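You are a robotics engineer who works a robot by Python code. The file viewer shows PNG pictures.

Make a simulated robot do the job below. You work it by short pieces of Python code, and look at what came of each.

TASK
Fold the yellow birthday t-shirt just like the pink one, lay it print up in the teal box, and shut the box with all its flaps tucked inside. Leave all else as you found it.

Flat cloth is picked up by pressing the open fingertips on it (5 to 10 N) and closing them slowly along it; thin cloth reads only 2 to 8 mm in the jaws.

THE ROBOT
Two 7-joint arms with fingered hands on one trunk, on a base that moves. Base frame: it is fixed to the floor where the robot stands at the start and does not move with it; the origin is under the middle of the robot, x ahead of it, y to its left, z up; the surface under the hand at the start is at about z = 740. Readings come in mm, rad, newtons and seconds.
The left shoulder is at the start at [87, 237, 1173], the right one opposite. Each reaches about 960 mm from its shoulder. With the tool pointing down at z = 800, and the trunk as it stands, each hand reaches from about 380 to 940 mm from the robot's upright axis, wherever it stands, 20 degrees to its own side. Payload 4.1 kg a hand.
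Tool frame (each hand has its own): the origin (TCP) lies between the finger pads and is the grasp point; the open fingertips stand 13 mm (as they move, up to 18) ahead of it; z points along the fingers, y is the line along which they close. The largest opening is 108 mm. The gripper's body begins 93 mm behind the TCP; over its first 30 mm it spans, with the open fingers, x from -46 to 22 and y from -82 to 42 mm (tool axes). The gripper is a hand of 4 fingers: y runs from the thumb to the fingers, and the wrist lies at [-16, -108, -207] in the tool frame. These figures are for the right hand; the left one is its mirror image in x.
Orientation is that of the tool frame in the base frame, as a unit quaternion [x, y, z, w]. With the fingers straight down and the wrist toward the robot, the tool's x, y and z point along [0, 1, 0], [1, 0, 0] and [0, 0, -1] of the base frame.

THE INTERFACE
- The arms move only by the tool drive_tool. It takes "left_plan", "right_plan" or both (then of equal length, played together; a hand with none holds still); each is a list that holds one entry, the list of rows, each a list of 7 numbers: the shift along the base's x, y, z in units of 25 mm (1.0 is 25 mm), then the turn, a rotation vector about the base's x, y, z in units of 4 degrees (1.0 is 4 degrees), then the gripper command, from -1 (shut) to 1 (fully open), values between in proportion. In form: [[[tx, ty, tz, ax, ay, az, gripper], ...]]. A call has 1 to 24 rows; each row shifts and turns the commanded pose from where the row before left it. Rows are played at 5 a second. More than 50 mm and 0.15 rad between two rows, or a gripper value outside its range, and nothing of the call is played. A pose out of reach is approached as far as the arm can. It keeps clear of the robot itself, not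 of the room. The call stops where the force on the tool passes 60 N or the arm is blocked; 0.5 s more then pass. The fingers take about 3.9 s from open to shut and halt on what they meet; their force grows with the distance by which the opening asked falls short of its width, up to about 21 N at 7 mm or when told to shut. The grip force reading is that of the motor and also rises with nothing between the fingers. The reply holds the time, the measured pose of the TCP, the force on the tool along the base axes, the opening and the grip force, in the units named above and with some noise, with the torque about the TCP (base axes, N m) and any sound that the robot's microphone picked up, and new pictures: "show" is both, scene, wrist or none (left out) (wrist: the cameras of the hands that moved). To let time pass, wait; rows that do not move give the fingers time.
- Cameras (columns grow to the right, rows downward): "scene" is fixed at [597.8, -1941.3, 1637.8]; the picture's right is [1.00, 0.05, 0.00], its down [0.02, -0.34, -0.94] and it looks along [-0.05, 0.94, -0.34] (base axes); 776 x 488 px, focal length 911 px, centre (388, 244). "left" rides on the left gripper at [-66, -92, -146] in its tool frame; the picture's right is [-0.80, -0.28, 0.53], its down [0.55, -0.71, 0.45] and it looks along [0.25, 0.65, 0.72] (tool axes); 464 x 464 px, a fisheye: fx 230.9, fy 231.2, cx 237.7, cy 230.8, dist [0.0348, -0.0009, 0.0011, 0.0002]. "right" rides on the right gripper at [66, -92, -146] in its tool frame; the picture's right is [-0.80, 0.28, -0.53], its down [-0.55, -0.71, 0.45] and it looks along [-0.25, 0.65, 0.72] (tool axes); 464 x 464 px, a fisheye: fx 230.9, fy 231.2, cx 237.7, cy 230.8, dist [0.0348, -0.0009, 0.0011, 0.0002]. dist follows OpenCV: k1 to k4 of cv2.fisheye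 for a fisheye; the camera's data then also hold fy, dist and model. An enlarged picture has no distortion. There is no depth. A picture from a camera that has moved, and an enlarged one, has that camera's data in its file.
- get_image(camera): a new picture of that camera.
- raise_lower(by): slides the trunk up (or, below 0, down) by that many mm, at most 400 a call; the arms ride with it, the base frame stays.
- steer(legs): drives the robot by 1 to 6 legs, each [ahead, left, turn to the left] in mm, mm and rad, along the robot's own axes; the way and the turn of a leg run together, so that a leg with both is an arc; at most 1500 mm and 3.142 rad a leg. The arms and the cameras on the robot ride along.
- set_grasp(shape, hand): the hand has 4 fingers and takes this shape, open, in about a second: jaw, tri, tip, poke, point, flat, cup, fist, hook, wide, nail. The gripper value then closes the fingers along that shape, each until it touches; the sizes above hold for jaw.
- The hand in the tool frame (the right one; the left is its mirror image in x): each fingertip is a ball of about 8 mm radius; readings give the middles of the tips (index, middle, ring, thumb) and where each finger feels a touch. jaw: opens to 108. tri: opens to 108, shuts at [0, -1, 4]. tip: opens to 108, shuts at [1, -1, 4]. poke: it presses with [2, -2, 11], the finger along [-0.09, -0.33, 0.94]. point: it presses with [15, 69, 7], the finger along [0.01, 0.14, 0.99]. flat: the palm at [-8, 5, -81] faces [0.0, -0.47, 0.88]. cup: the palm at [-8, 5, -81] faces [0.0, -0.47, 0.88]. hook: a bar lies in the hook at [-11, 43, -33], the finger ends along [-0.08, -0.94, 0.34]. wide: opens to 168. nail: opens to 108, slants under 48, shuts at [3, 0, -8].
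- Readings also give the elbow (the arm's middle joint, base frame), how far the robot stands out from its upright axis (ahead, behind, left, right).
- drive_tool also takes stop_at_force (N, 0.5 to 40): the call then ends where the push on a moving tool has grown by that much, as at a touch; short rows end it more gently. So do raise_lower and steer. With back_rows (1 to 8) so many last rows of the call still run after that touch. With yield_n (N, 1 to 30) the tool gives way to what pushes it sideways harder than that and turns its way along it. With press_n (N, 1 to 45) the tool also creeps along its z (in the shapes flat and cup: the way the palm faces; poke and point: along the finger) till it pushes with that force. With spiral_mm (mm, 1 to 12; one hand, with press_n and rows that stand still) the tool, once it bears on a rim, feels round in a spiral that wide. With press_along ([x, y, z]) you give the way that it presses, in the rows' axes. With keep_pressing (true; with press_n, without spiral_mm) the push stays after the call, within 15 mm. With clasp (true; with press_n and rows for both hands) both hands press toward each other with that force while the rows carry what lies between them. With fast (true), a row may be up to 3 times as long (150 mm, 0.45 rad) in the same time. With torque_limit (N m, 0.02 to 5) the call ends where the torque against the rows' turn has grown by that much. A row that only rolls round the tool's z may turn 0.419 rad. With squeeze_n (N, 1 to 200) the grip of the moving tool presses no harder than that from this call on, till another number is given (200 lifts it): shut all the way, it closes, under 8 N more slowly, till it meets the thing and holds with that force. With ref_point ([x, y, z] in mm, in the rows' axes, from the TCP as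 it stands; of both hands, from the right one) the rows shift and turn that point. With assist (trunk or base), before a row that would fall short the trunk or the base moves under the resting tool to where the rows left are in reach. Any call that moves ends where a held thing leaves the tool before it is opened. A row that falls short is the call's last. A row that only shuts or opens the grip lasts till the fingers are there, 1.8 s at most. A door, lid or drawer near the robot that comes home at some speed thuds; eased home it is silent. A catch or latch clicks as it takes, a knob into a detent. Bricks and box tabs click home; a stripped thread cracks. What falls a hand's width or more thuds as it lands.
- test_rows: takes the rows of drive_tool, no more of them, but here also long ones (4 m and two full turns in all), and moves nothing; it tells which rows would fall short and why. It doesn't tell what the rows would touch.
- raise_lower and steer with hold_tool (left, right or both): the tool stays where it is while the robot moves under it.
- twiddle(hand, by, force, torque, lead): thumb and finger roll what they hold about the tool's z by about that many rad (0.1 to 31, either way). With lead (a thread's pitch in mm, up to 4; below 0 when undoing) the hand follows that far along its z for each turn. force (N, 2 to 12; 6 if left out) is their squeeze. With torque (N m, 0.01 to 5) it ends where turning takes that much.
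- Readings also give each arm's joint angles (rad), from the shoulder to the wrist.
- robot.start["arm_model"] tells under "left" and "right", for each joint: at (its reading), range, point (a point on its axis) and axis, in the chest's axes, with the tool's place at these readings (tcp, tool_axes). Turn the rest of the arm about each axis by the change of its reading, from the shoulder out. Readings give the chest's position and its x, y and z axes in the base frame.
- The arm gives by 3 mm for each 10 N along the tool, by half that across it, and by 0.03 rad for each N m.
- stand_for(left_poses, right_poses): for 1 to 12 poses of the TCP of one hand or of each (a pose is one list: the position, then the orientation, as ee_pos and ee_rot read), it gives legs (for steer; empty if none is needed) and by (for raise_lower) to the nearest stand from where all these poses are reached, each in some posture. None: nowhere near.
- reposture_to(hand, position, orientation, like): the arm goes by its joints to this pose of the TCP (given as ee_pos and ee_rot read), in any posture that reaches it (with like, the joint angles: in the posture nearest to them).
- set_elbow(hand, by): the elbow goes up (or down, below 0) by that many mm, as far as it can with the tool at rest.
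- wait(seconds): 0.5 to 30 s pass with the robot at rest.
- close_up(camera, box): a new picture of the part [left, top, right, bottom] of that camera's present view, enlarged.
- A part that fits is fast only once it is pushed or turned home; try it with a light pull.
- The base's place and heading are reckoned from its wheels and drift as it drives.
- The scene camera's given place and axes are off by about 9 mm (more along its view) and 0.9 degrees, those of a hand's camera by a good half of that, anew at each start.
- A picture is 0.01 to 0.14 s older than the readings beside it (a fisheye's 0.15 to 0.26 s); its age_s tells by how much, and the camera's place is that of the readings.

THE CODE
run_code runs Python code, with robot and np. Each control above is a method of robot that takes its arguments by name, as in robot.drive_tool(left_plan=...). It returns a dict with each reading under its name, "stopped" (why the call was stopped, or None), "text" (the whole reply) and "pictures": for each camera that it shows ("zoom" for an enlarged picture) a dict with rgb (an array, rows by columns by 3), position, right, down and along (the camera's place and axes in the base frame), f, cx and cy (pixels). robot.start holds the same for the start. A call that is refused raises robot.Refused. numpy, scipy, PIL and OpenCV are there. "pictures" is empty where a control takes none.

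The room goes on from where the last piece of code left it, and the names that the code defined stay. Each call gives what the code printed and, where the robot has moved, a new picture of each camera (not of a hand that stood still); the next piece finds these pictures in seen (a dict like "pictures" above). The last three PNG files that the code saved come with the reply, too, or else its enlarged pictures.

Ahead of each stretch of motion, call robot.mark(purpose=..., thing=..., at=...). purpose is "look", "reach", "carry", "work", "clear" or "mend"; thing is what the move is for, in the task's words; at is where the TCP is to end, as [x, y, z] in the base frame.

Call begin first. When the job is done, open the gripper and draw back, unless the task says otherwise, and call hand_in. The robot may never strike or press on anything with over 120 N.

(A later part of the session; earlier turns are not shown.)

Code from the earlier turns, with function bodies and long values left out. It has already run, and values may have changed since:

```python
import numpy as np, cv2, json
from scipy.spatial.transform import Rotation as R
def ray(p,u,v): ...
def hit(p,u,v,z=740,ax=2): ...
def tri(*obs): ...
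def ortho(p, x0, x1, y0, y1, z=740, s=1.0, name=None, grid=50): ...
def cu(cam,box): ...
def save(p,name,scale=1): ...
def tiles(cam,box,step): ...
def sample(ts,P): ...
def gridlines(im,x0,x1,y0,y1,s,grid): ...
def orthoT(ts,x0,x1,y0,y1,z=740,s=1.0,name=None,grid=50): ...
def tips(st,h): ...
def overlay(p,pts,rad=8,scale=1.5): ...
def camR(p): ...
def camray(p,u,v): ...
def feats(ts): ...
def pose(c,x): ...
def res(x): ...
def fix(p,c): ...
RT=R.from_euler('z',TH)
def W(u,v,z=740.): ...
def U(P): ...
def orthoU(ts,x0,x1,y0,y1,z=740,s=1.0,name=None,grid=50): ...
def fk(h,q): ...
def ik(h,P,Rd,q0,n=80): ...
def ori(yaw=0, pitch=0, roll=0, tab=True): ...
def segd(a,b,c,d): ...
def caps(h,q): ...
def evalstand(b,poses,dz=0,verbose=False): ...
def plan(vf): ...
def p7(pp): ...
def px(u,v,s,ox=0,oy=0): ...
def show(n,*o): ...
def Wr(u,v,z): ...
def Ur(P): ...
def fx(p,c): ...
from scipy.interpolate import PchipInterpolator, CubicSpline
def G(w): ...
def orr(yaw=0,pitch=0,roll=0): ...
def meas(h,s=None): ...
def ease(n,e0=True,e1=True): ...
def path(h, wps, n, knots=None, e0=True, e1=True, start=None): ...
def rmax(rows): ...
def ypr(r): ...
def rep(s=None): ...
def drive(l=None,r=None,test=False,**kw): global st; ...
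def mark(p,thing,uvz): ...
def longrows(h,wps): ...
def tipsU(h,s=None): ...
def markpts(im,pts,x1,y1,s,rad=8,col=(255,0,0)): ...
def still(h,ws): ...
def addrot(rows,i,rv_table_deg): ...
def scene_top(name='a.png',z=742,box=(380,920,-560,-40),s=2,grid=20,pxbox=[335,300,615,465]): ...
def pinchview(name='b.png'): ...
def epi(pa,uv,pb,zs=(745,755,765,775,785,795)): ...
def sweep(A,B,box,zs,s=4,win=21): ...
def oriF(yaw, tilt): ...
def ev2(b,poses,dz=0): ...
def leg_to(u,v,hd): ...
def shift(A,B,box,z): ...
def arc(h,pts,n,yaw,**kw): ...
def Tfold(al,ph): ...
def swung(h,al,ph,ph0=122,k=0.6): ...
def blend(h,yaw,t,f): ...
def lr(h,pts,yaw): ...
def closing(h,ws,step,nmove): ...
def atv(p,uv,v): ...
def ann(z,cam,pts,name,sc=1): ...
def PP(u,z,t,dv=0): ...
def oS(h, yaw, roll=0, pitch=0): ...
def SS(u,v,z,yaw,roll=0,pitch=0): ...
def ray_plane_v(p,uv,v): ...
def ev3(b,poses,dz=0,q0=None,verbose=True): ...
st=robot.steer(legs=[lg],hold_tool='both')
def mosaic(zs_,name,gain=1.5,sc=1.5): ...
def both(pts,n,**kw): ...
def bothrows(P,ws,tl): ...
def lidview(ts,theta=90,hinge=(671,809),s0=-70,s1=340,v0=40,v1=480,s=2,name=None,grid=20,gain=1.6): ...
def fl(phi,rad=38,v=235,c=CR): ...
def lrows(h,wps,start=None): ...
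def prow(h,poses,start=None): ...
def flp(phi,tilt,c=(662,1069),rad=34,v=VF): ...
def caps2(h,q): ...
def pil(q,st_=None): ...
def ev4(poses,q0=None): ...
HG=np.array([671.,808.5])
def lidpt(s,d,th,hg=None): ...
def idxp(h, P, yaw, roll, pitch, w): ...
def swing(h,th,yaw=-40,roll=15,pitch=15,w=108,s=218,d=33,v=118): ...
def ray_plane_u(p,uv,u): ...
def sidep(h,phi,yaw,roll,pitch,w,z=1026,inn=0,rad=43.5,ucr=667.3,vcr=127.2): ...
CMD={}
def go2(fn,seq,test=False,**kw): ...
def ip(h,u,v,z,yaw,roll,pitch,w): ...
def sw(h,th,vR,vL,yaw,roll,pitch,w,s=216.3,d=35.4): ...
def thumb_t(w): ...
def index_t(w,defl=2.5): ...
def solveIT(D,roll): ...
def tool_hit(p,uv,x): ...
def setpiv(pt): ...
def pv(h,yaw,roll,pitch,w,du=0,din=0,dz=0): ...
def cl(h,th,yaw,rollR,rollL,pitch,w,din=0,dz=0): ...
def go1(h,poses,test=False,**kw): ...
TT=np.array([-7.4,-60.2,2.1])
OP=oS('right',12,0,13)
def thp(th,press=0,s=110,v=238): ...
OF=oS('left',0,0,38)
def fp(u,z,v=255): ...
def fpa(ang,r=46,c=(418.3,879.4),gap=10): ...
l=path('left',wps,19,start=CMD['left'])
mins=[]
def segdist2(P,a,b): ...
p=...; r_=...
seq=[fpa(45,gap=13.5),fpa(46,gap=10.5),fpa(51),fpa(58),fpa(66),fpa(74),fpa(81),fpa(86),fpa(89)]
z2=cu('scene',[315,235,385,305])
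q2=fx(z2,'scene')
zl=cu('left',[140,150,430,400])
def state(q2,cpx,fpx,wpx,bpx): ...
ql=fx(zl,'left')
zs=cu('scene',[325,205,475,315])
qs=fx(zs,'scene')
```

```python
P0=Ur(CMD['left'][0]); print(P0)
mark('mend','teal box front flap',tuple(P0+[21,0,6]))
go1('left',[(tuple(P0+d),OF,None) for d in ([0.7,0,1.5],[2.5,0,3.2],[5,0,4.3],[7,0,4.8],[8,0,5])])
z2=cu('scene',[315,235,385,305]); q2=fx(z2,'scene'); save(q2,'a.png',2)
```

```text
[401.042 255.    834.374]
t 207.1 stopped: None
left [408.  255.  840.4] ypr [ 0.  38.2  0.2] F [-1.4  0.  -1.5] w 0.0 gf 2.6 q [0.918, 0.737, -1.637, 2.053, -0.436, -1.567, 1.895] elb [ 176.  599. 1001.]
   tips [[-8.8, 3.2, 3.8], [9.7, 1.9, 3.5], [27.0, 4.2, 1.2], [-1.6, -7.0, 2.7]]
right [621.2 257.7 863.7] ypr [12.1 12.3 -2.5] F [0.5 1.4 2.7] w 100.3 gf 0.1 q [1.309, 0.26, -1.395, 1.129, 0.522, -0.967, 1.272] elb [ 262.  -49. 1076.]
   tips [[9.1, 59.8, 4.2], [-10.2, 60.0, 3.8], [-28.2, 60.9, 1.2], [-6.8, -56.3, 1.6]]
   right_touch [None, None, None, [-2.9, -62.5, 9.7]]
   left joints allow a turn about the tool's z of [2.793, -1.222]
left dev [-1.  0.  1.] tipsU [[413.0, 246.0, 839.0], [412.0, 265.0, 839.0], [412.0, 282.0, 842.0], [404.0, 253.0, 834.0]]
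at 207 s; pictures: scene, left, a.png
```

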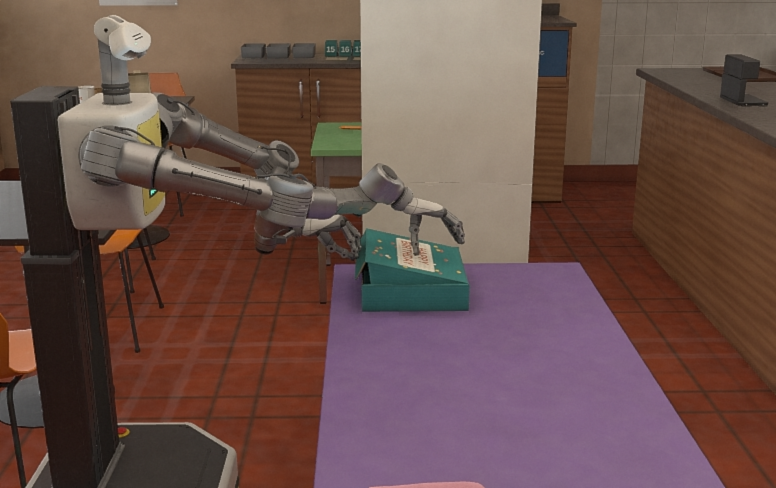

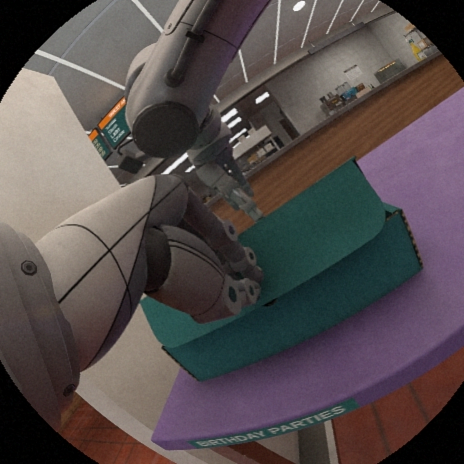

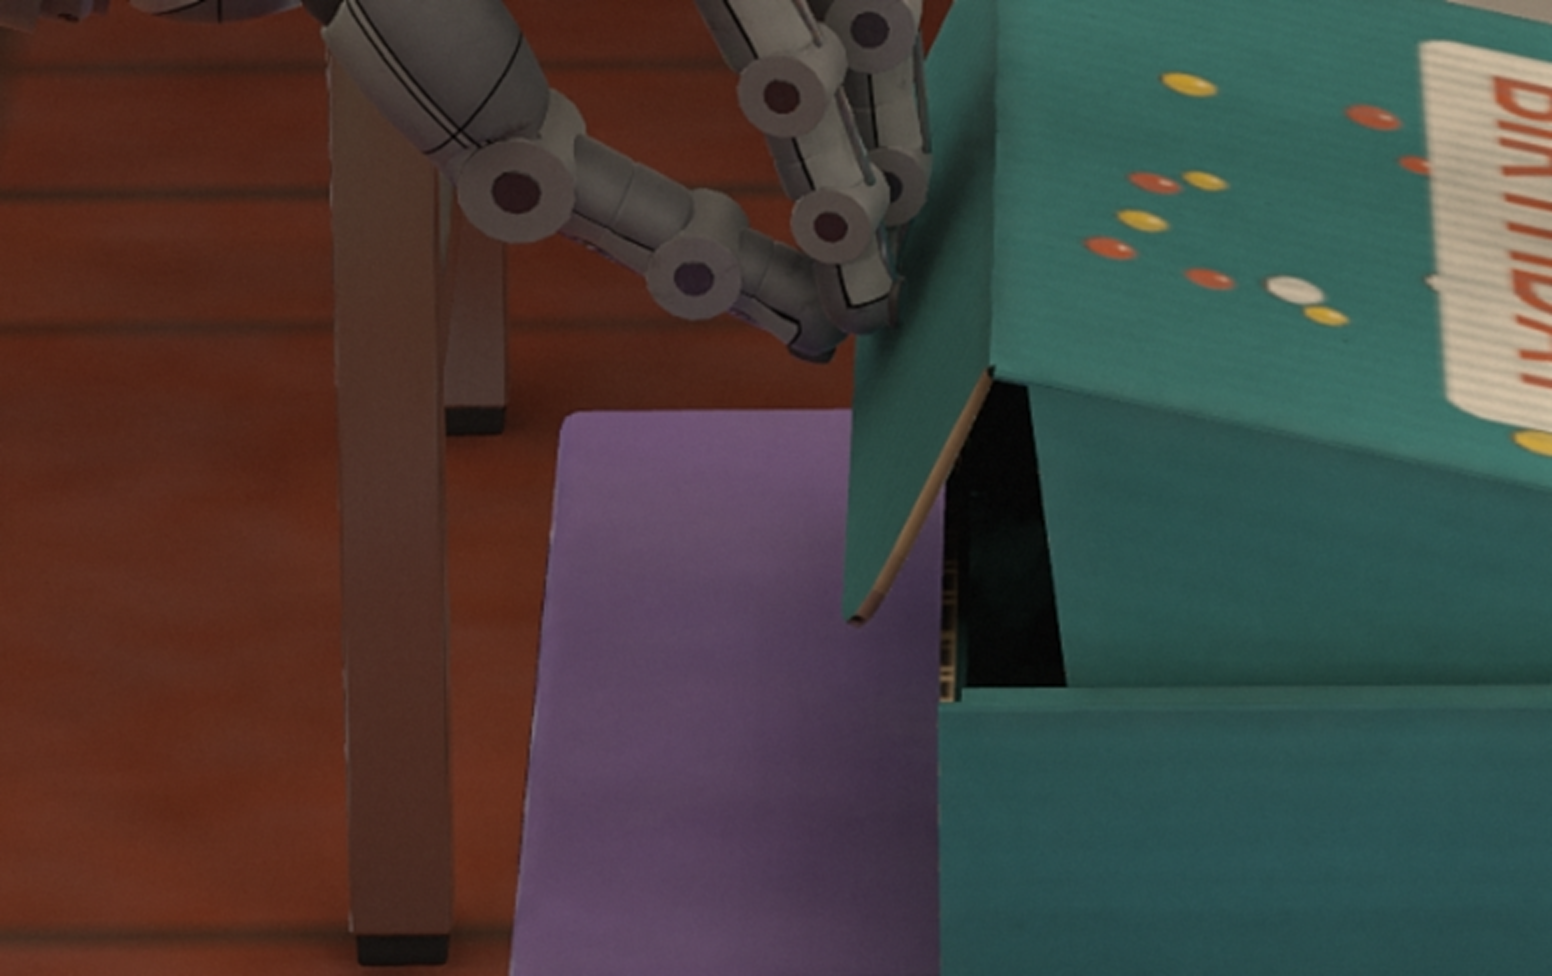

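```python
state(q2,(991,372),(899,552),(947,698),(939,900))
HG[:]=[691.8,807.2]
def fing(u,z,pitch,w,v=255):
    o=oS('left',0,0,pitch); y=8.4+.49*w if w>6 else 4.5+w*1.1
    return (tuple(np.array([u,v,z])-RT.inv().apply(o.apply([0,y,4]))),o,w)
def thumb_of(ps): return np.array(ps[0])+RT.inv().apply(ps[1].apply(thumb_t(ps[2])*[-1,1,1]))
n=16
K=np.array([0,3,6,9,12,14,16])
FU=PchipInterpolator(K,[414,411,420,443,470,483,487]); FZ=PchipInterpolator(K,[839,851,874,890,887,878,874.5]); FP=PchipInterpolator(K,[38,37,34,29,23,19.5,18])
Ls=[fing(float(FU(i)),float(FZ(i)),float(FP(i)),min(76,5.5*i)) for i in range(1,n+1)]
PR=Ur(CMD['right'][0])
KR=np.array([0,3,6,8,10,13,16]); RP=PchipInterpolator(KR,np.array([PR,PR+[1,0,3],PR+[1.5,0,5.5],PR+[1.5,-4,14],PR+[-2,-32,40],PR+[-22,-92,70],[575,125,945]]))
Rs=[(tuple(RP(i)),OP,105) for i in range(1,n+1)]
for i in range(0,n,2): print(i+1,np.round(Ls[i][0]),np.round(thumb_of(Ls[i])))
print(np.round(thumb_of(Ls[-1])))
ev4([(str(i+1),Rs[i][:2],Ls[i][:2]) for i in (2,5,7,9,11,13,15)])
l=prow('left',Ls,CMD['left']); r=prow('right',Rs,CMD['right']); drive(l,r,test=True)
```

```text
crease [438.7 124.  866.5] theta 13.2 flap ang 64.3 wall top [430.4 115.  808.4] front face [428.6 111.  771.4]
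1 [401. 255. 839.] [394. 254. 830.]
3 [395. 255. 844.] [384. 255. 832.]
5 [396. 255. 857.] [379. 256. 842.]
7 [401. 255. 870.] [379. 257. 853.]
9 [413. 255. 878.] [385. 258. 859.]
11 [425. 255. 876.] [392. 259. 858.]
13 [436. 255. 871.] [396. 260. 853.]
15 [441. 255. 865.] [399. 260. 848.]
[400. 260. 848.]
3 arms 24 pillar 168 | R (0, [1.31, 0.25, -1.4, 1.1, 0.52, -0.95, 1.26]) | L (0, [0.92, 0.74, -1.63, 2.09, -0.42, -1.58, 1.88])
6 arms 10 pillar 161 | R (0, [1.31, 0.25, -1.4, 1.1, 0.53, -0.95, 1.26]) | L (0, [0.95, 0.76, -1.59, 2.14, -0.31, -1.59, 1.84])
8 arms -2 pillar 154 | R (0, [1.32, 0.27, -1.39, 1.13, 0.54, -0.96, 1.25]) | L (0, [0.98, 0.78, -1.55, 2.16, -0.2, -1.57, 1.81])
10 arms 17 pillar 147 | R (0, [1.33, 0.37, -1.36, 1.25, 0.56, -1.01, 1.24]) | L (0, [1.01, 0.78, -1.52, 2.15, -0.09, -1.53, 1.79])
12 arms 51 pillar 142 | R (0, [1.32, 0.49, -1.34, 1.42, 0.57, -1.05, 1.24]) | L (0, [1.04, 0.79, -1.49, 2.12, 0.02, -1.49, 1.76])
14 arms 68 pillar 138 | R (0, [1.3, 0.6, -1.32, 1.55, 0.58, -1.09, 1.24]) | L (0, [1.05, 0.79, -1.47, 2.09, 0.11, -1.45, 1.74])
16 arms 77 pillar 137 | R (0, [1.28, 0.68, -1.31, 1.66, 0.57, -1.11, 1.25]) | L (0, [1.06, 0.79, -1.46, 2.08, 0.14, -1.43, 1.73])
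[(np.float64(8.0), np.float64(0.036)), (np.float64(25.3), np.float64(0.0))]
every row is in reach
left fingertips at the last pose, as now bent (base frame): [[425.0, 281.0, 862.0], [422.0, 300.0, 861.0], [422.0, 317.0, 865.0], [414.0, 289.0, 860.0]]
right fingertips at the last pose, as now bent (base frame): [[616.0, 195.0, 955.0], [621.0, 177.0, 956.0], [626.0, 160.0, 960.0], [511.0, 148.0, 933.0]]
at 207 s; pictures: scene
```

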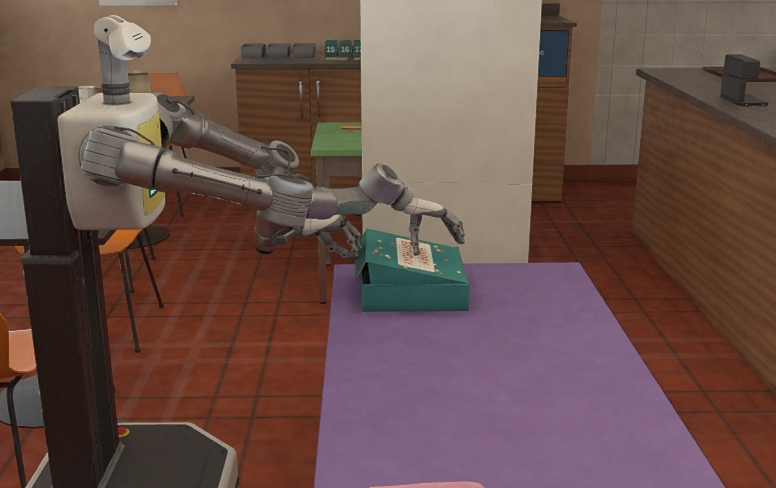

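```python
print(len(Ls),len(Rs))
for a,b in zip(Ls,Rs):
    print(np.round(a[0],1),a[2],'|',np.round(b[0],1),b[2])
q2=fx(cu('scene',[315,235,385,305]),'scene'); save(q2,'a.png',2)
q3=cu('scene',[295,175,495,335]); save(q3,'b.png',2)
```

```text
16 16
[401.1 255.  838.6] 5.5 | [622.4 257.8 864. ] 105
[397.7 255.  840.8] 11.0 | [622.8 257.8 865. ] 105
[395.4 255.  844.3] 16.5 | [623.  257.8 865.9] 105
[394.5 255.  849.8] 22.0 | [623.3 257.8 866.7] 105
[395.6 255.  857.1] 27.5 | [623.4 257.8 867.3] 105
[397.4 255.  863.6] 33.0 | [623.5 257.8 868.4] 105
[400.9 255.  869.6] 38.5 | [623.5 256.6 871.5] 105
[406.5 255.  875.3] 44.0 | [623.5 253.8 876.9] 105
[412.5 255.  877.7] 49.5 | [622.4 242.9 888.7] 105
[418.7 255.  877.1] 55.0 | [620.  225.8 902.9] 105
[425.3 255.  876.1] 60.5 | [615.3 206.6 914.5] 105
[430.9 255.  874.8] 66.0 | [607.9 184.9 925.1] 105
[435.6 255.  870.8] 71.5 | [600.  165.8 932.9] 105
[438.6 255.  866.5] 76 | [592.3 150.3 938.4] 105
[441.2 255.  865. ] 76 | [583.9 136.6 942.7] 105
[442.4 255.  864.2] 76 | [575. 125. 945.] 105
at 207 s; pictures: a.png, b.png
```

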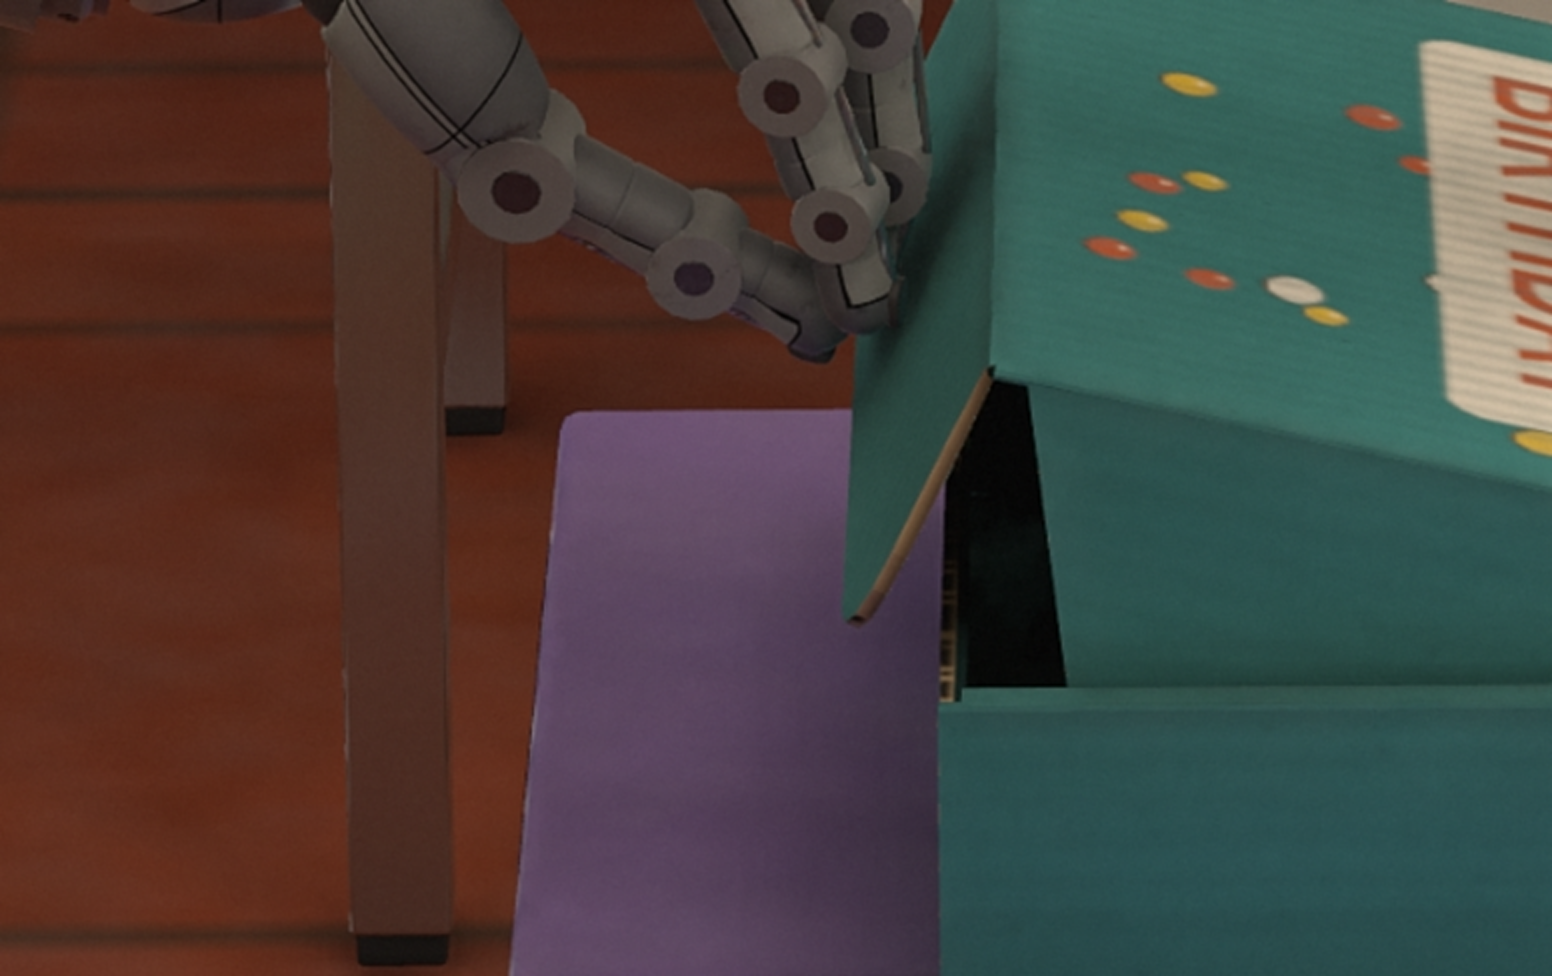

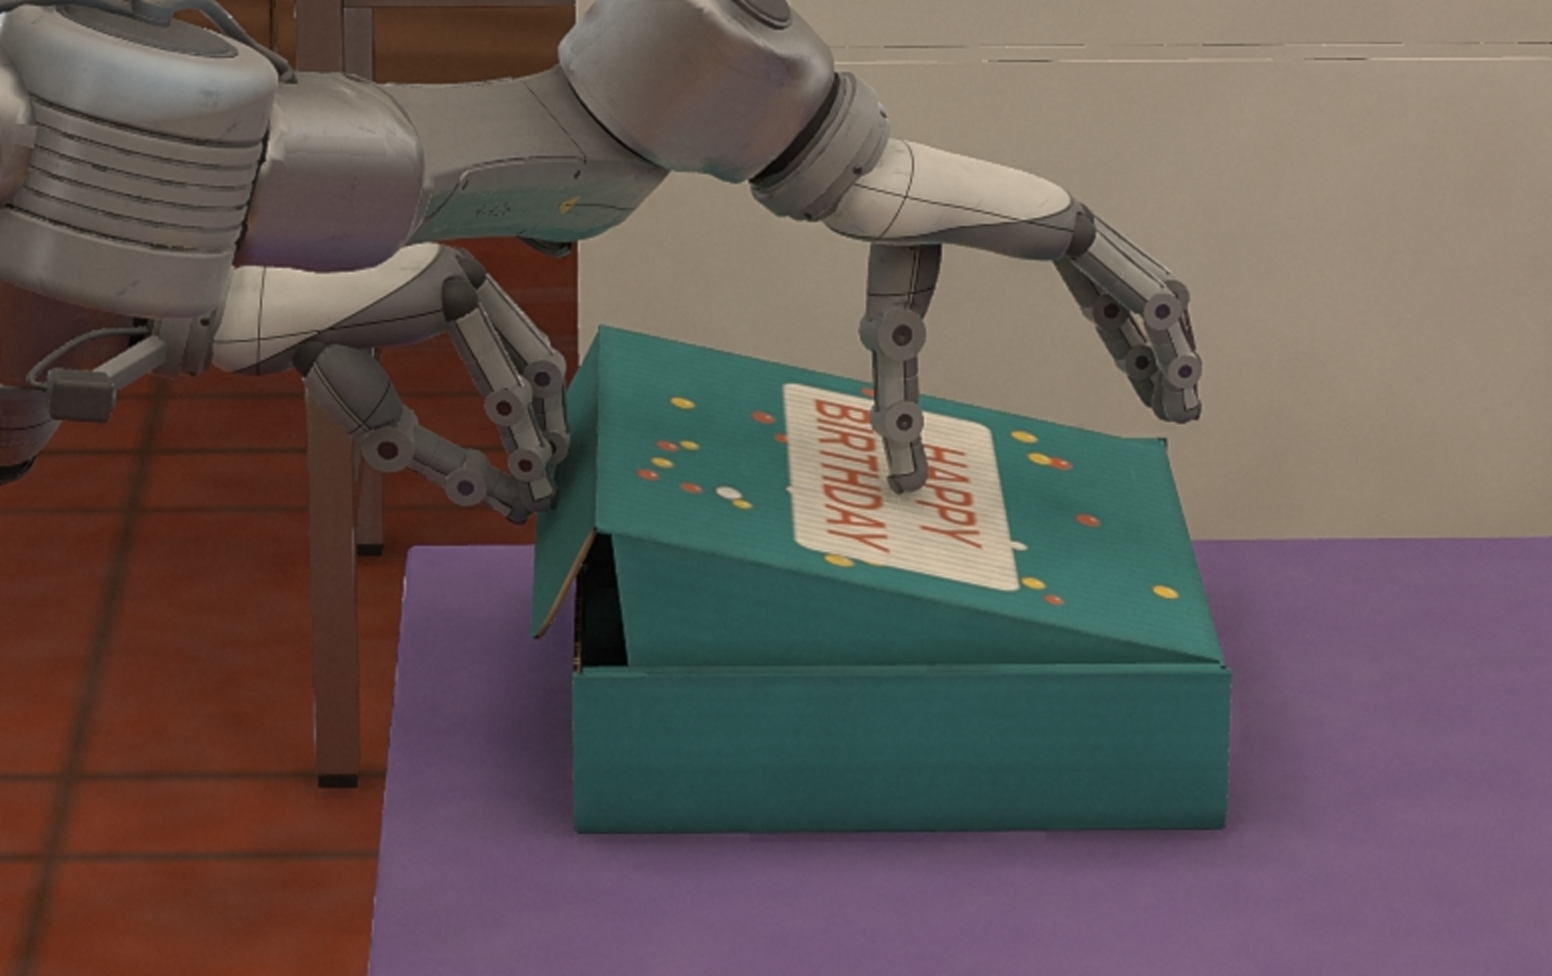

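```python
rep()
for i,ps in enumerate(Ls):
    w=ps[2]; y=8.4+.49*w if w>6 else 4.5+w*1.1
    f=np.array(ps[0])+RT.inv().apply(ps[1].apply([0,y,4]))
    print(i,'fing',np.round(f,1),'thumb',np.round(thumb_of(ps),1),'ypr',np.round(ypr(ps[1]),1))
print([np.round(ypr(b[1]),1).tolist() for b in Rs])
ev4([(str(i),Rs[i],Ls[i]) for i in range(16)])
```

```text
t 207.1 stopped: None
left [408.  255.  840.4] ypr [ 0.  38.2  0.2] F [-1.4  0.  -1.5] w 0.0 gf 2.6 q [0.918, 0.737, -1.637, 2.053, -0.436, -1.567, 1.895] elb [ 176.  599. 1001.]
   tips [[-8.8, 3.2, 3.8], [9.7, 1.9, 3.5], [27.0, 4.2, 1.2], [-1.6, -7.0, 2.7]]
right [621.2 257.7 863.7] ypr [12.1 12.3 -2.5] F [0.5 1.4 2.7] w 100.3 gf 0.1 q [1.309, 0.26, -1.395, 1.129, 0.522, -0.967, 1.272] elb [ 262.  -49. 1076.]
   tips [[9.1, 59.8, 4.2], [-10.2, 60.0, 3.8], [-28.2, 60.9, 1.2], [-6.8, -56.3, 1.6]]
   right_touch [None, None, None, [-2.9, -62.5, 9.7]]
   left joints allow a turn about the tool's z of [2.793, -1.222]
0 fing [411.9 255.  841.9] thumb [393.8 254.2 829.6] ypr [-0.  37.9  0. ]
1 fing [411.1 255.  846. ] thumb [388.2 254.7 830.2] ypr [-0.  37.5  0. ]
2 fing [411. 255. 851.] thumb [383.7 255.1 832.2] ypr [ 0. 37. -0.]
3 fing [412.4 255.  857.9] thumb [380.5 255.6 836.2] ypr [ 0.  36.3 -0. ]
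4 fing [415.8 255.  866.4] thumb [379.  256.  842.2] ypr [ 0.  35.2 -0. ]
5 fing [420. 255. 874.] thumb [378.3 256.5 847.6] ypr [-0. 34.  0.]
6 fing [426.  255.  880.9] thumb [379.2 256.9 852.7] ypr [ 0.  32.6 -0. ]
7 fing [434.3 255.  887.2] thumb [382.  257.4 857.6] ypr [ 0.  30.8 -0. ]
8 fing [443. 255. 890.] thumb [385.  257.8 859.5] ypr [ 0. 29.  0.]
9 fing [452.  255.  889.6] thumb [388.2 258.3 858.6] ypr [ 0. 27.  0.]
10 fing [461.5 255.  888.5] thumb [391.8 258.7 857.6] ypr [ 0. 25. -0.]
11 fing [470. 255. 887.] thumb [394.3 259.2 856.4] ypr [-0. 23.  0.]
12 fing [477.6 255.  882.7] thumb [395.8 259.6 852.7] ypr [-0. 21.  0.]
13 fing [483. 255. 878.] thumb [396.3 260.  848.8] ypr [ 0.  19.5  0. ]
14 fing [485.8 255.  875.7] thumb [398.6 260.  847.9] ypr [ 0.  18.6  0. ]
15 fing [487.  255.  874.5] thumb [399.6 260.  847.6] ypr [ 0. 18.  0.]
[[12.3, 12.7, -2.7], [12.3, 12.7, -2.7], [12.3, 12.7, -2.7], [12.3, 12.7, -2.7], [12.3, 12.7, -2.7], [12.3, 12.7, -2.7], [12.3, 12.7, -2.7], [12.3, 12.7, -2.7], [12.3, 12.7, -2.7], [12.3, 12.7, -2.7], [12.3, 12.7, -2.7], [12.3, 12.7, -2.7], [12.3, 12.7, -2.7], [12.3, 12.7, -2.7], [12.3, 12.7, -2.7], [12.3, 12.7, -2.7]]
0 arms 24 pillar 169 | R (0, [1.31, 0.25, -1.4, 1.1, 0.52, -0.95, 1.27]) | L (0, [0.91, 0.74, -1.64, 2.06, -0.44, -1.57, 1.9])
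1 arms 25 pillar 169 | R (0, [1.31, 0.25, -1.4, 1.1, 0.52, -0.95, 1.26]) | L (0, [0.91, 0.74, -1.64, 2.07, -0.43, -1.58, 1.89])
2 arms 24 pillar 168 | R (0, [1.31, 0.25, -1.4, 1.1, 0.52, -0.95, 1.26]) | L (0, [0.92, 0.74, -1.63, 2.09, -0.42, -1.58, 1.88])
3 arms 21 pillar 167 | R (0, [1.31, 0.25, -1.4, 1.1, 0.53, -0.95, 1.26]) | L (0, [0.92, 0.75, -1.63, 2.11, -0.39, -1.59, 1.87])
4 arms 15 pillar 164 | R (0, [1.31, 0.25, -1.4, 1.1, 0.53, -0.95, 1.26]) | L (0, [0.94, 0.75, -1.61, 2.13, -0.36, -1.59, 1.85])
5 arms 10 pillar 161 | R (0, [1.31, 0.25, -1.4, 1.1, 0.53, -0.95, 1.26]) | L (0, [0.95, 0.76, -1.59, 2.14, -0.31, -1.59, 1.84])
6 arms 4 pillar 157 | R (0, [1.32, 0.26, -1.39, 1.11, 0.53, -0.95, 1.26]) | L (0, [0.97, 0.77, -1.58, 2.16, -0.26, -1.59, 1.83])
7 arms -2 pillar 153 | R (0, [1.32, 0.27, -1.39, 1.13, 0.54, -0.96, 1.25]) | L (0, [0.98, 0.78, -1.55, 2.16, -0.2, -1.57, 1.81])
8 arms 3 pillar 150 | R (0, [1.33, 0.31, -1.38, 1.18, 0.55, -0.98, 1.25]) | L (0, [1.0, 0.78, -1.53, 2.16, -0.15, -1.56, 1.8])
9 arms 17 pillar 147 | R (0, [1.33, 0.37, -1.36, 1.25, 0.56, -1.01, 1.24]) | L (0, [1.01, 0.78, -1.52, 2.15, -0.09, -1.53, 1.79])
10 arms 34 pillar 144 | R (0, [1.33, 0.43, -1.35, 1.33, 0.57, -1.03, 1.24]) | L (0, [1.03, 0.79, -1.5, 2.14, -0.03, -1.51, 1.77])
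11 arms 51 pillar 142 | R (0, [1.32, 0.49, -1.34, 1.42, 0.57, -1.05, 1.24]) | L (0, [1.04, 0.79, -1.49, 2.12, 0.02, -1.49, 1.76])
12 arms 58 pillar 140 | R (0, [1.31, 0.55, -1.33, 1.49, 0.57, -1.07, 1.24]) | L (0, [1.05, 0.79, -1.48, 2.1, 0.07, -1.47, 1.75])
13 arms 68 pillar 139 | R (0, [1.3, 0.6, -1.32, 1.55, 0.58, -1.08, 1.24]) | L (0, [1.05, 0.79, -1.47, 2.09, 0.1, -1.45, 1.74])
14 arms 74 pillar 137 | R (0, [1.29, 0.64, -1.31, 1.61, 0.58, -1.1, 1.25]) | L (0, [1.06, 0.79, -1.47, 2.08, 0.13, -1.44, 1.73])
15 arms 77 pillar 137 | R (0, [1.28, 0.68, -1.31, 1.66, 0.57, -1.11, 1.26]) | L (0, [1.06, 0.78, -1.47, 2.08, 0.14, -1.43, 1.73])
at 207 s; pictures: none, as the robot has not moved
```

```python
print(TT, Ur(CMD['right'][0]), Ur(CMD['left'][0]))
T0=Ur(CMD['right'][0])+RT.inv().apply(CMD['right'][1].apply(TT)); print('thumb cmd',T0, 'ypr',ypr(CMD['right'][1]))
def rpose(d,yaw,roll=0,pitch=13):
    o=oS('right',yaw,roll,pitch); return (tuple(T0+np.array(d)-RT.inv().apply(o.apply(TT))),o,105)
ds=[(0.2,0,.6),(.4,-.5,1.5),(.6,-1,2.4),(.9,-2,3.2),(1,-3,3.8),(1.1,-4,4.5),(1.2,-5,5.3),(1.2,-6,6.5),(1.2,-9,11),(0,-18,21),(-2,-33,34),(-6,-52,46),(-12,-73,57),(-20,-92,66),(-28,-106,72),(-33,-113,75)]
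yw=[13,15,18,21,24,27,29,30,30,29,27,25,23,21,20,20]
Rs=[rpose(d,y) for d,y in zip(ds,yw)]
ev4([(str(i),Rs[i],Ls[i]) for i in range(16)])
l=prow('left',Ls,CMD['left']); r=prow('right',Rs,CMD['right'])
drive(l,r,test=True); print(np.round(Rs[-1][0]))
```

```text
[ -7.4 -60.2   2.1] [622.026 257.755 862.941] [409.042 255.    839.374]
thumb cmd [566.622 238.    847.995] ypr [12.306 12.711 -2.748]
0 arms 24 pillar 169 | R (0, [1.31, 0.25, -1.4, 1.1, 0.53, -0.94, 1.25]) | L (0, [0.91, 0.74, -1.64, 2.06, -0.44, -1.57, 1.9])
1 arms 26 pillar 169 | R (0, [1.31, 0.26, -1.41, 1.11, 0.54, -0.91, 1.22]) | L (0, [0.91, 0.74, -1.64, 2.07, -0.43, -1.58, 1.89])
2 arms 27 pillar 168 | R (0, [1.32, 0.27, -1.41, 1.12, 0.56, -0.88, 1.17]) | L (0, [0.92, 0.74, -1.63, 2.09, -0.42, -1.58, 1.88])
3 arms 27 pillar 167 | R (0, [1.32, 0.28, -1.42, 1.12, 0.59, -0.85, 1.12]) | L (0, [0.92, 0.75, -1.63, 2.11, -0.39, -1.59, 1.87])
4 arms 23 pillar 164 | R (0, [1.33, 0.28, -1.43, 1.13, 0.61, -0.82, 1.07]) | L (0, [0.94, 0.75, -1.61, 2.13, -0.36, -1.59, 1.85])
5 arms 19 pillar 161 | R (0, [1.34, 0.29, -1.44, 1.14, 0.64, -0.79, 1.02]) | L (0, [0.95, 0.76, -1.59, 2.14, -0.31, -1.59, 1.84])
6 arms 14 pillar 157 | R (0, [1.34, 0.3, -1.45, 1.14, 0.66, -0.77, 0.99]) | L (0, [0.97, 0.77, -1.58, 2.16, -0.26, -1.59, 1.83])
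7 arms 8 pillar 153 | R (0, [1.35, 0.3, -1.45, 1.15, 0.68, -0.76, 0.97]) | L (0, [0.98, 0.78, -1.55, 2.16, -0.2, -1.57, 1.81])
8 arms 4 pillar 150 | R (0, [1.35, 0.32, -1.45, 1.16, 0.68, -0.76, 0.97]) | L (0, [1.0, 0.78, -1.53, 2.16, -0.15, -1.56, 1.8])
9 arms 10 pillar 147 | R (0, [1.35, 0.35, -1.44, 1.2, 0.68, -0.79, 0.98]) | L (0, [1.01, 0.78, -1.52, 2.15, -0.09, -1.53, 1.79])
10 arms 22 pillar 144 | R (0, [1.35, 0.4, -1.42, 1.26, 0.67, -0.83, 1.01]) | L (0, [1.03, 0.79, -1.5, 2.14, -0.03, -1.51, 1.77])
11 arms 31 pillar 142 | R (0, [1.35, 0.45, -1.41, 1.34, 0.66, -0.87, 1.05]) | L (0, [1.04, 0.79, -1.49, 2.12, 0.02, -1.49, 1.76])
12 arms 42 pillar 140 | R (0, [1.34, 0.51, -1.39, 1.41, 0.65, -0.91, 1.08]) | L (0, [1.05, 0.79, -1.48, 2.1, 0.07, -1.47, 1.75])
13 arms 55 pillar 139 | R (0, [1.33, 0.57, -1.38, 1.49, 0.63, -0.95, 1.12]) | L (0, [1.05, 0.79, -1.47, 2.09, 0.1, -1.45, 1.74])
14 arms 65 pillar 137 | R (0, [1.32, 0.61, -1.37, 1.55, 0.63, -0.97, 1.14]) | L (0, [1.06, 0.79, -1.47, 2.08, 0.13, -1.44, 1.73])
15 arms 70 pillar 137 | R (0, [1.32, 0.64, -1.36, 1.58, 0.63, -0.98, 1.14]) | L (0, [1.06, 0.78, -1.47, 2.08, 0.14, -1.43, 1.73])
[(np.float64(8.0), np.float64(0.036)), (np.float64(25.9), np.float64(0.052))]
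every row is in reach
left fingertips at the last pose, as now bent (base frame): [[425.0, 281.0, 862.0], [422.0, 300.0, 861.0], [422.0, 317.0, 865.0], [414.0, 289.0, 860.0]]
right fingertips at the last pose, as now bent (base frame): [[620.0, 231.0, 946.0], [628.0, 214.0, 948.0], [636.0, 198.0, 952.0], [523.0, 169.0, 925.0]]
[586. 153. 937.]
at 207 s; pictures: scene
```

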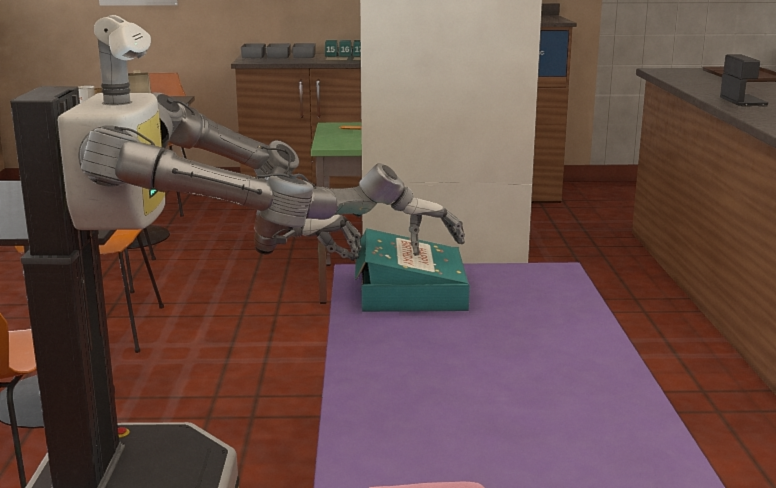

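```python
def closest(pr_,pl_):
    C=np.array(st['chest position']); A=np.array(st['chest axes']); q={}
    for h,pp in(('right',pr_),('left',pl_)):
        q[h],e1,e2=ik(h,A@(Wr(*pp[0])-C),A@pp[1].as_matrix(),np.array(st[h+'_joint angles']),n=300)
    o=sorted([(round(segd(a[0],a[1],b_[0],b_[1])-a[2]-b_[2]),i,j) for i,a in enumerate(caps2('left',q['left'])) for j,b_ in enumerate(caps2('right',q['right']))])
    return o[:3]
dv=[0.5,2,5,9,14,19,23,26,28,29,30,30,30,30,30,30]
Ls2=[((p[0][0],255+d,p[0][2]),p[1],p[2]) for p,d in zip(Ls,dv)]
yw=[12.3,13,14,15,16,17,18,19,20,20,20,20,20,20,20,20]
Rs=[rpose(d,y) for d,y in zip(ds,yw)]
for i in range(0,16): print(i,closest(Rs[i],Ls2[i]))
ev4([(str(i),Rs[i],Ls2[i]) for i in (0,4,8,12,15)])
l=prow('left',Ls2,CMD['left']); r=prow('right',Rs,CMD['right'])
drive(l,r,test=True); print(np.round(Rs[-1][0]))
```

```text
0 [(23, 6, 3), (38, 6, 2), (91, 6, 7)]
1 [(26, 6, 3), (40, 6, 2), (92, 6, 7)]
2 [(27, 6, 3), (41, 6, 2), (90, 6, 7)]
3 [(27, 6, 3), (41, 6, 2), (86, 6, 7)]
4 [(25, 6, 3), (39, 6, 2), (79, 6, 7)]
5 [(24, 6, 3), (37, 6, 2), (72, 6, 7)]
6 [(21, 6, 3), (34, 6, 2), (64, 6, 7)]
7 [(18, 6, 3), (30, 6, 2), (54, 6, 7)]
8 [(18, 6, 3), (29, 6, 2), (45, 6, 7)]
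9 [(25, 6, 3), (36, 6, 2), (39, 6, 7)]
10 [(39, 6, 7), (41, 6, 3), (51, 6, 2)]
11 [(45, 6, 7), (62, 6, 3), (70, 6, 2)]
12 [(58, 6, 7), (81, 7, 3), (84, 6, 3)]
13 [(74, 6, 7), (86, 7, 3), (99, 7, 2)]
14 [(85, 6, 7), (89, 7, 3), (102, 7, 2)]
15 [(91, 6, 7), (92, 7, 3), (104, 7, 2)]
0 arms 23 pillar 169 | R (0, [1.31, 0.25, -1.4, 1.1, 0.52, -0.94, 1.26]) | L (0, [0.91, 0.74, -1.64, 2.06, -0.44, -1.57, 1.9])
4 arms 25 pillar 169 | R (0, [1.32, 0.27, -1.41, 1.12, 0.55, -0.9, 1.2]) | L (0, [0.93, 0.79, -1.61, 2.14, -0.37, -1.57, 1.86])
8 arms 18 pillar 163 | R (0, [1.33, 0.3, -1.41, 1.15, 0.59, -0.87, 1.13]) | L (0, [0.99, 0.86, -1.54, 2.19, -0.16, -1.51, 1.82])
12 arms 58 pillar 151 | R (0, [1.33, 0.51, -1.37, 1.41, 0.62, -0.95, 1.12]) | L (0, [1.05, 0.87, -1.5, 2.13, 0.06, -1.41, 1.77])
15 arms 91 pillar 147 | R (0, [1.31, 0.63, -1.35, 1.58, 0.62, -0.99, 1.13]) | L (0, [1.06, 0.87, -1.49, 2.1, 0.14, -1.38, 1.74])
[(np.float64(8.9), np.float64(0.036)), (np.float64(24.5), np.float64(0.017))]
every row is in reach
left fingertips at the last pose, as now bent (base frame): [[422.0, 311.0, 862.0], [420.0, 330.0, 861.0], [420.0, 347.0, 865.0], [412.0, 319.0, 860.0]]
right fingertips at the last pose, as now bent (base frame): [[620.0, 231.0, 947.0], [628.0, 214.0, 948.0], [636.0, 198.0, 952.0], [523.0, 169.0, 925.0]]
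[586. 153. 937.]
at 207 s; pictures: scene
```

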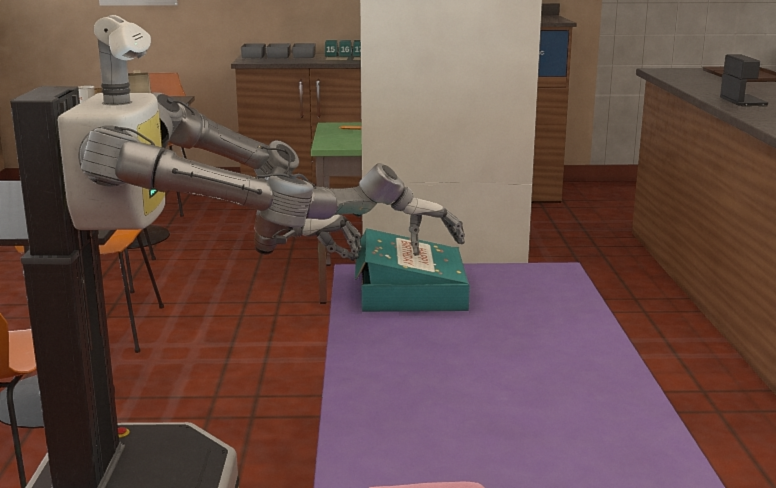

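```python
mark('mend','front flap of the teal box',Ls2[-1][0])
drive(l,r)
CMD['left']=(Wr(*Ls2[-1][0]),Ls2[-1][1]); CMD['right']=(Wr(*Rs[-1][0]),Rs[-1][1])
print(np.round(tipsU('left'),1))
q2=fx(cu('scene',[320,225,390,295]),'scene'); save(q2,'a.png',2)
q3=cu('scene',[295,175,495,335]); save(q3,'b.png',2)
```

```text
t 211.7 stopped: None
left [442.1 284.4 864.7] ypr [-0.1 18.   0.1] F [-0.7 -0.8 -1.2] w 78.0 gf 0.0 q [1.059, 0.873, -1.487, 2.121, 0.131, -1.389, 1.745] elb [ 189.  627. 1072.]
   tips [[-8.2, 45.0, 4.5], [9.4, 46.1, 4.4], [27.7, 45.9, 0.9], [5.0, -46.2, 3.1]]
right [584.9 152.5 938.8] ypr [20.4 12.2 -4.1] F [0.2 2.8 0.1] w 104.7 gf 0.0 q [1.323, 0.646, -1.36, 1.606, 0.623, -0.995, 1.155] elb [ 252. -186. 1129.]
   tips [[9.1, 59.8, 4.2], [-10.2, 60.0, 3.8], [-28.2, 60.9, 1.2], [-7.0, -59.3, 1.8]]
   left joints allow a turn about the tool's z of [3.491, -1.222]
   right joints allow a turn about the tool's z of [2.094, -0.698]
[[486.2 276.2 874.3]
 [487.3 293.8 874.8]
 [486.  312.1 878.1]
 [399.1 289.5 847.5]]
at 212 s; pictures: scene, right, left, a.png, b.png
```

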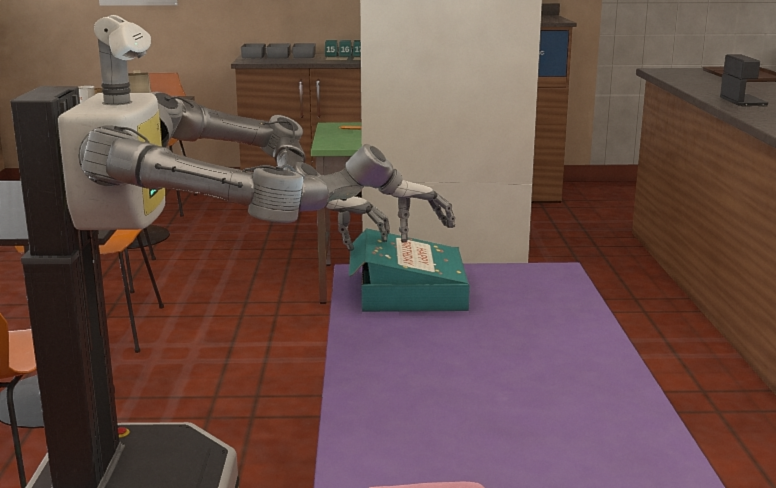

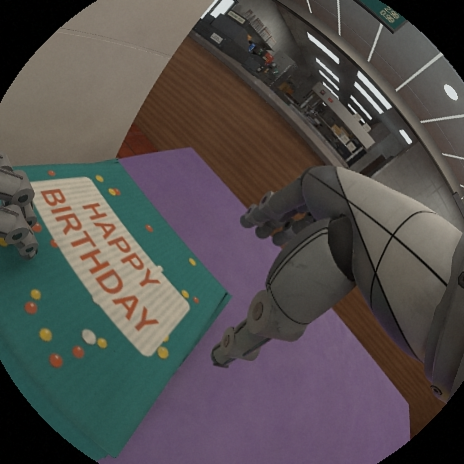

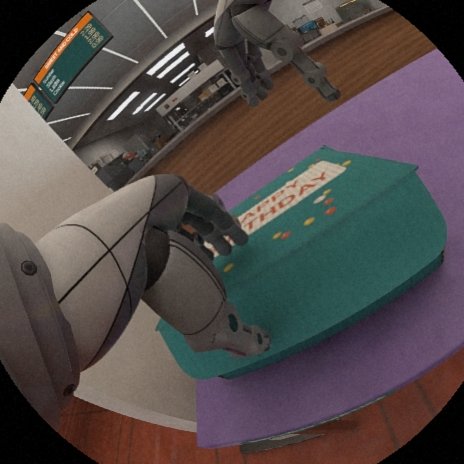

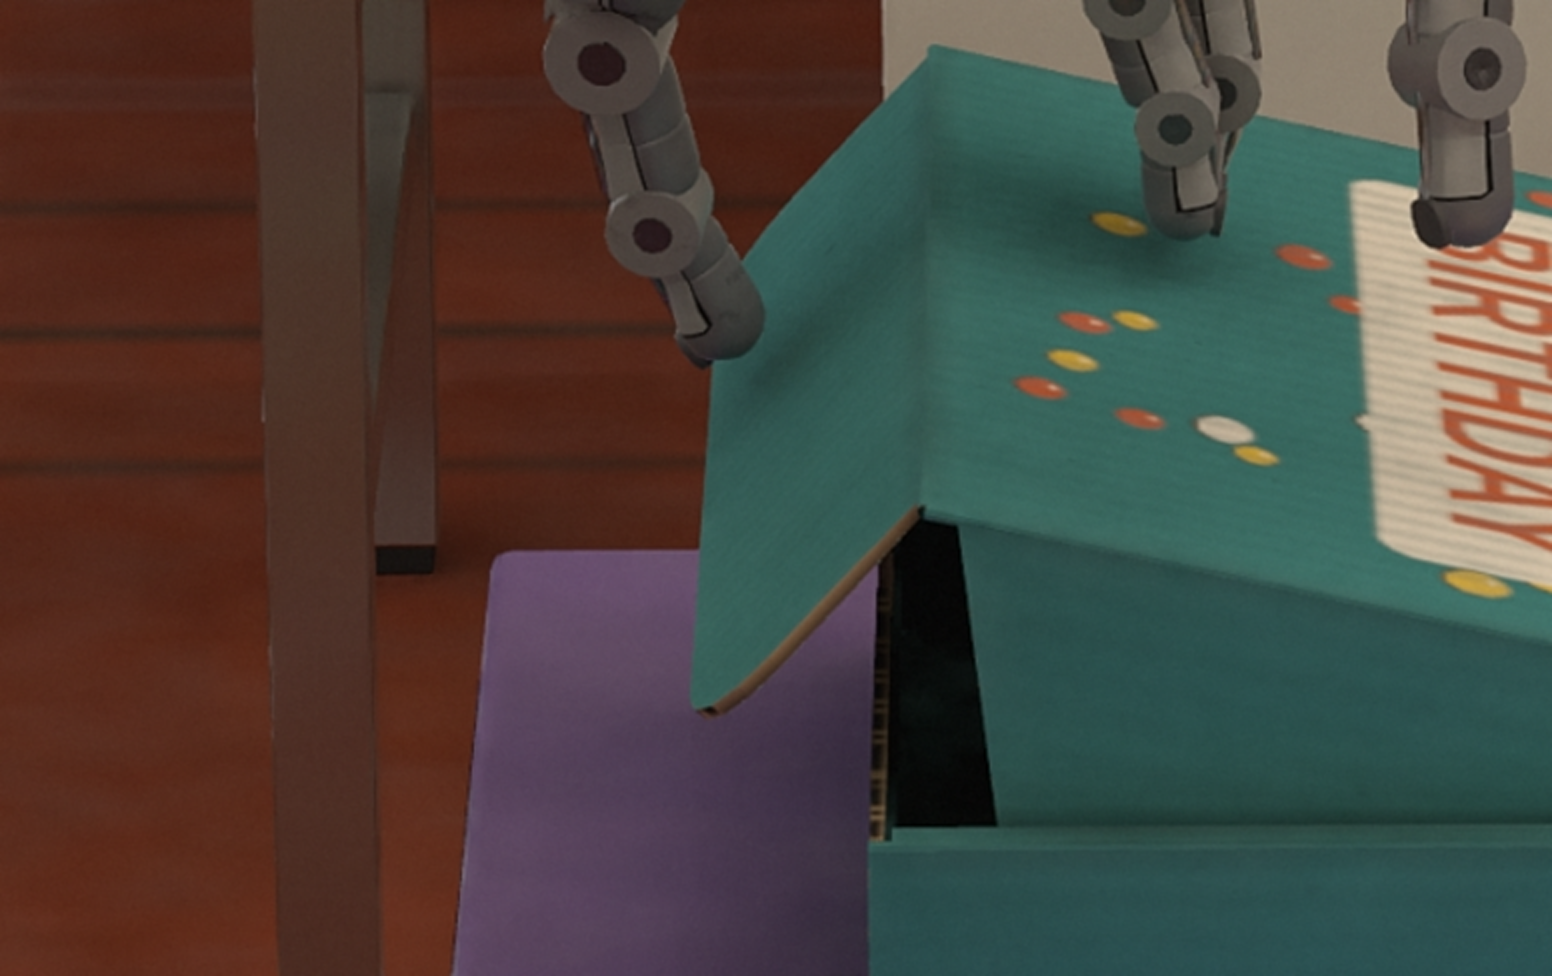

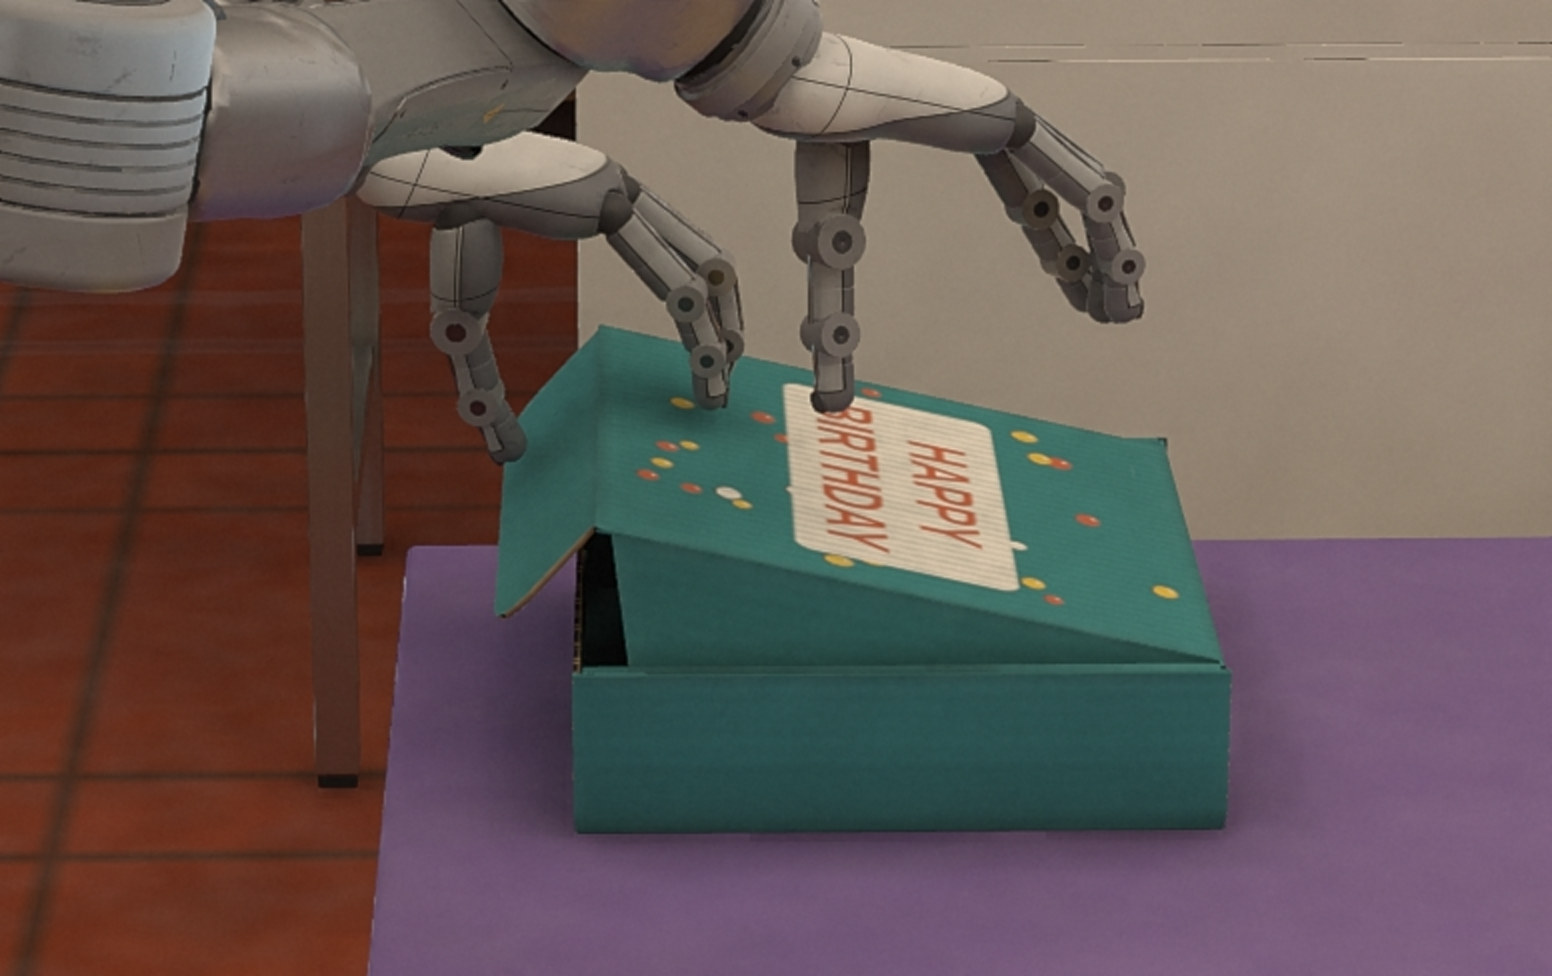

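```python
print('index',ray_plane_v(q2,px(1181,203,2),276.2),'thumb',ray_plane_v(q2,px(725,319,2),289.5))
state(q2,(923,508),(700,709),(880,840),(869,900))
print('far crease',ray_plane_v(q2,px(934,46,2),392), 'flap edge line', [np.round(ray_plane_v(q2,px(x,y,2),v),1) for (x,y,v) in [(692,700,140),(712,370,300)]])
```

```text
index [487.603 276.2   872.119] thumb [401.498 289.5   845.262]
crease [439.  124.  867.2] theta 13.3 flap ang 43.4 wall top [430.8 115.  807.9] front face [428.8 111.  798.1]
far crease [441.39  392.    865.989] flap edge line [array([397.4, 140. , 825.3]), array([398.7, 300. , 831.4])]
at 212 s; pictures: none, as the robot has not moved
```

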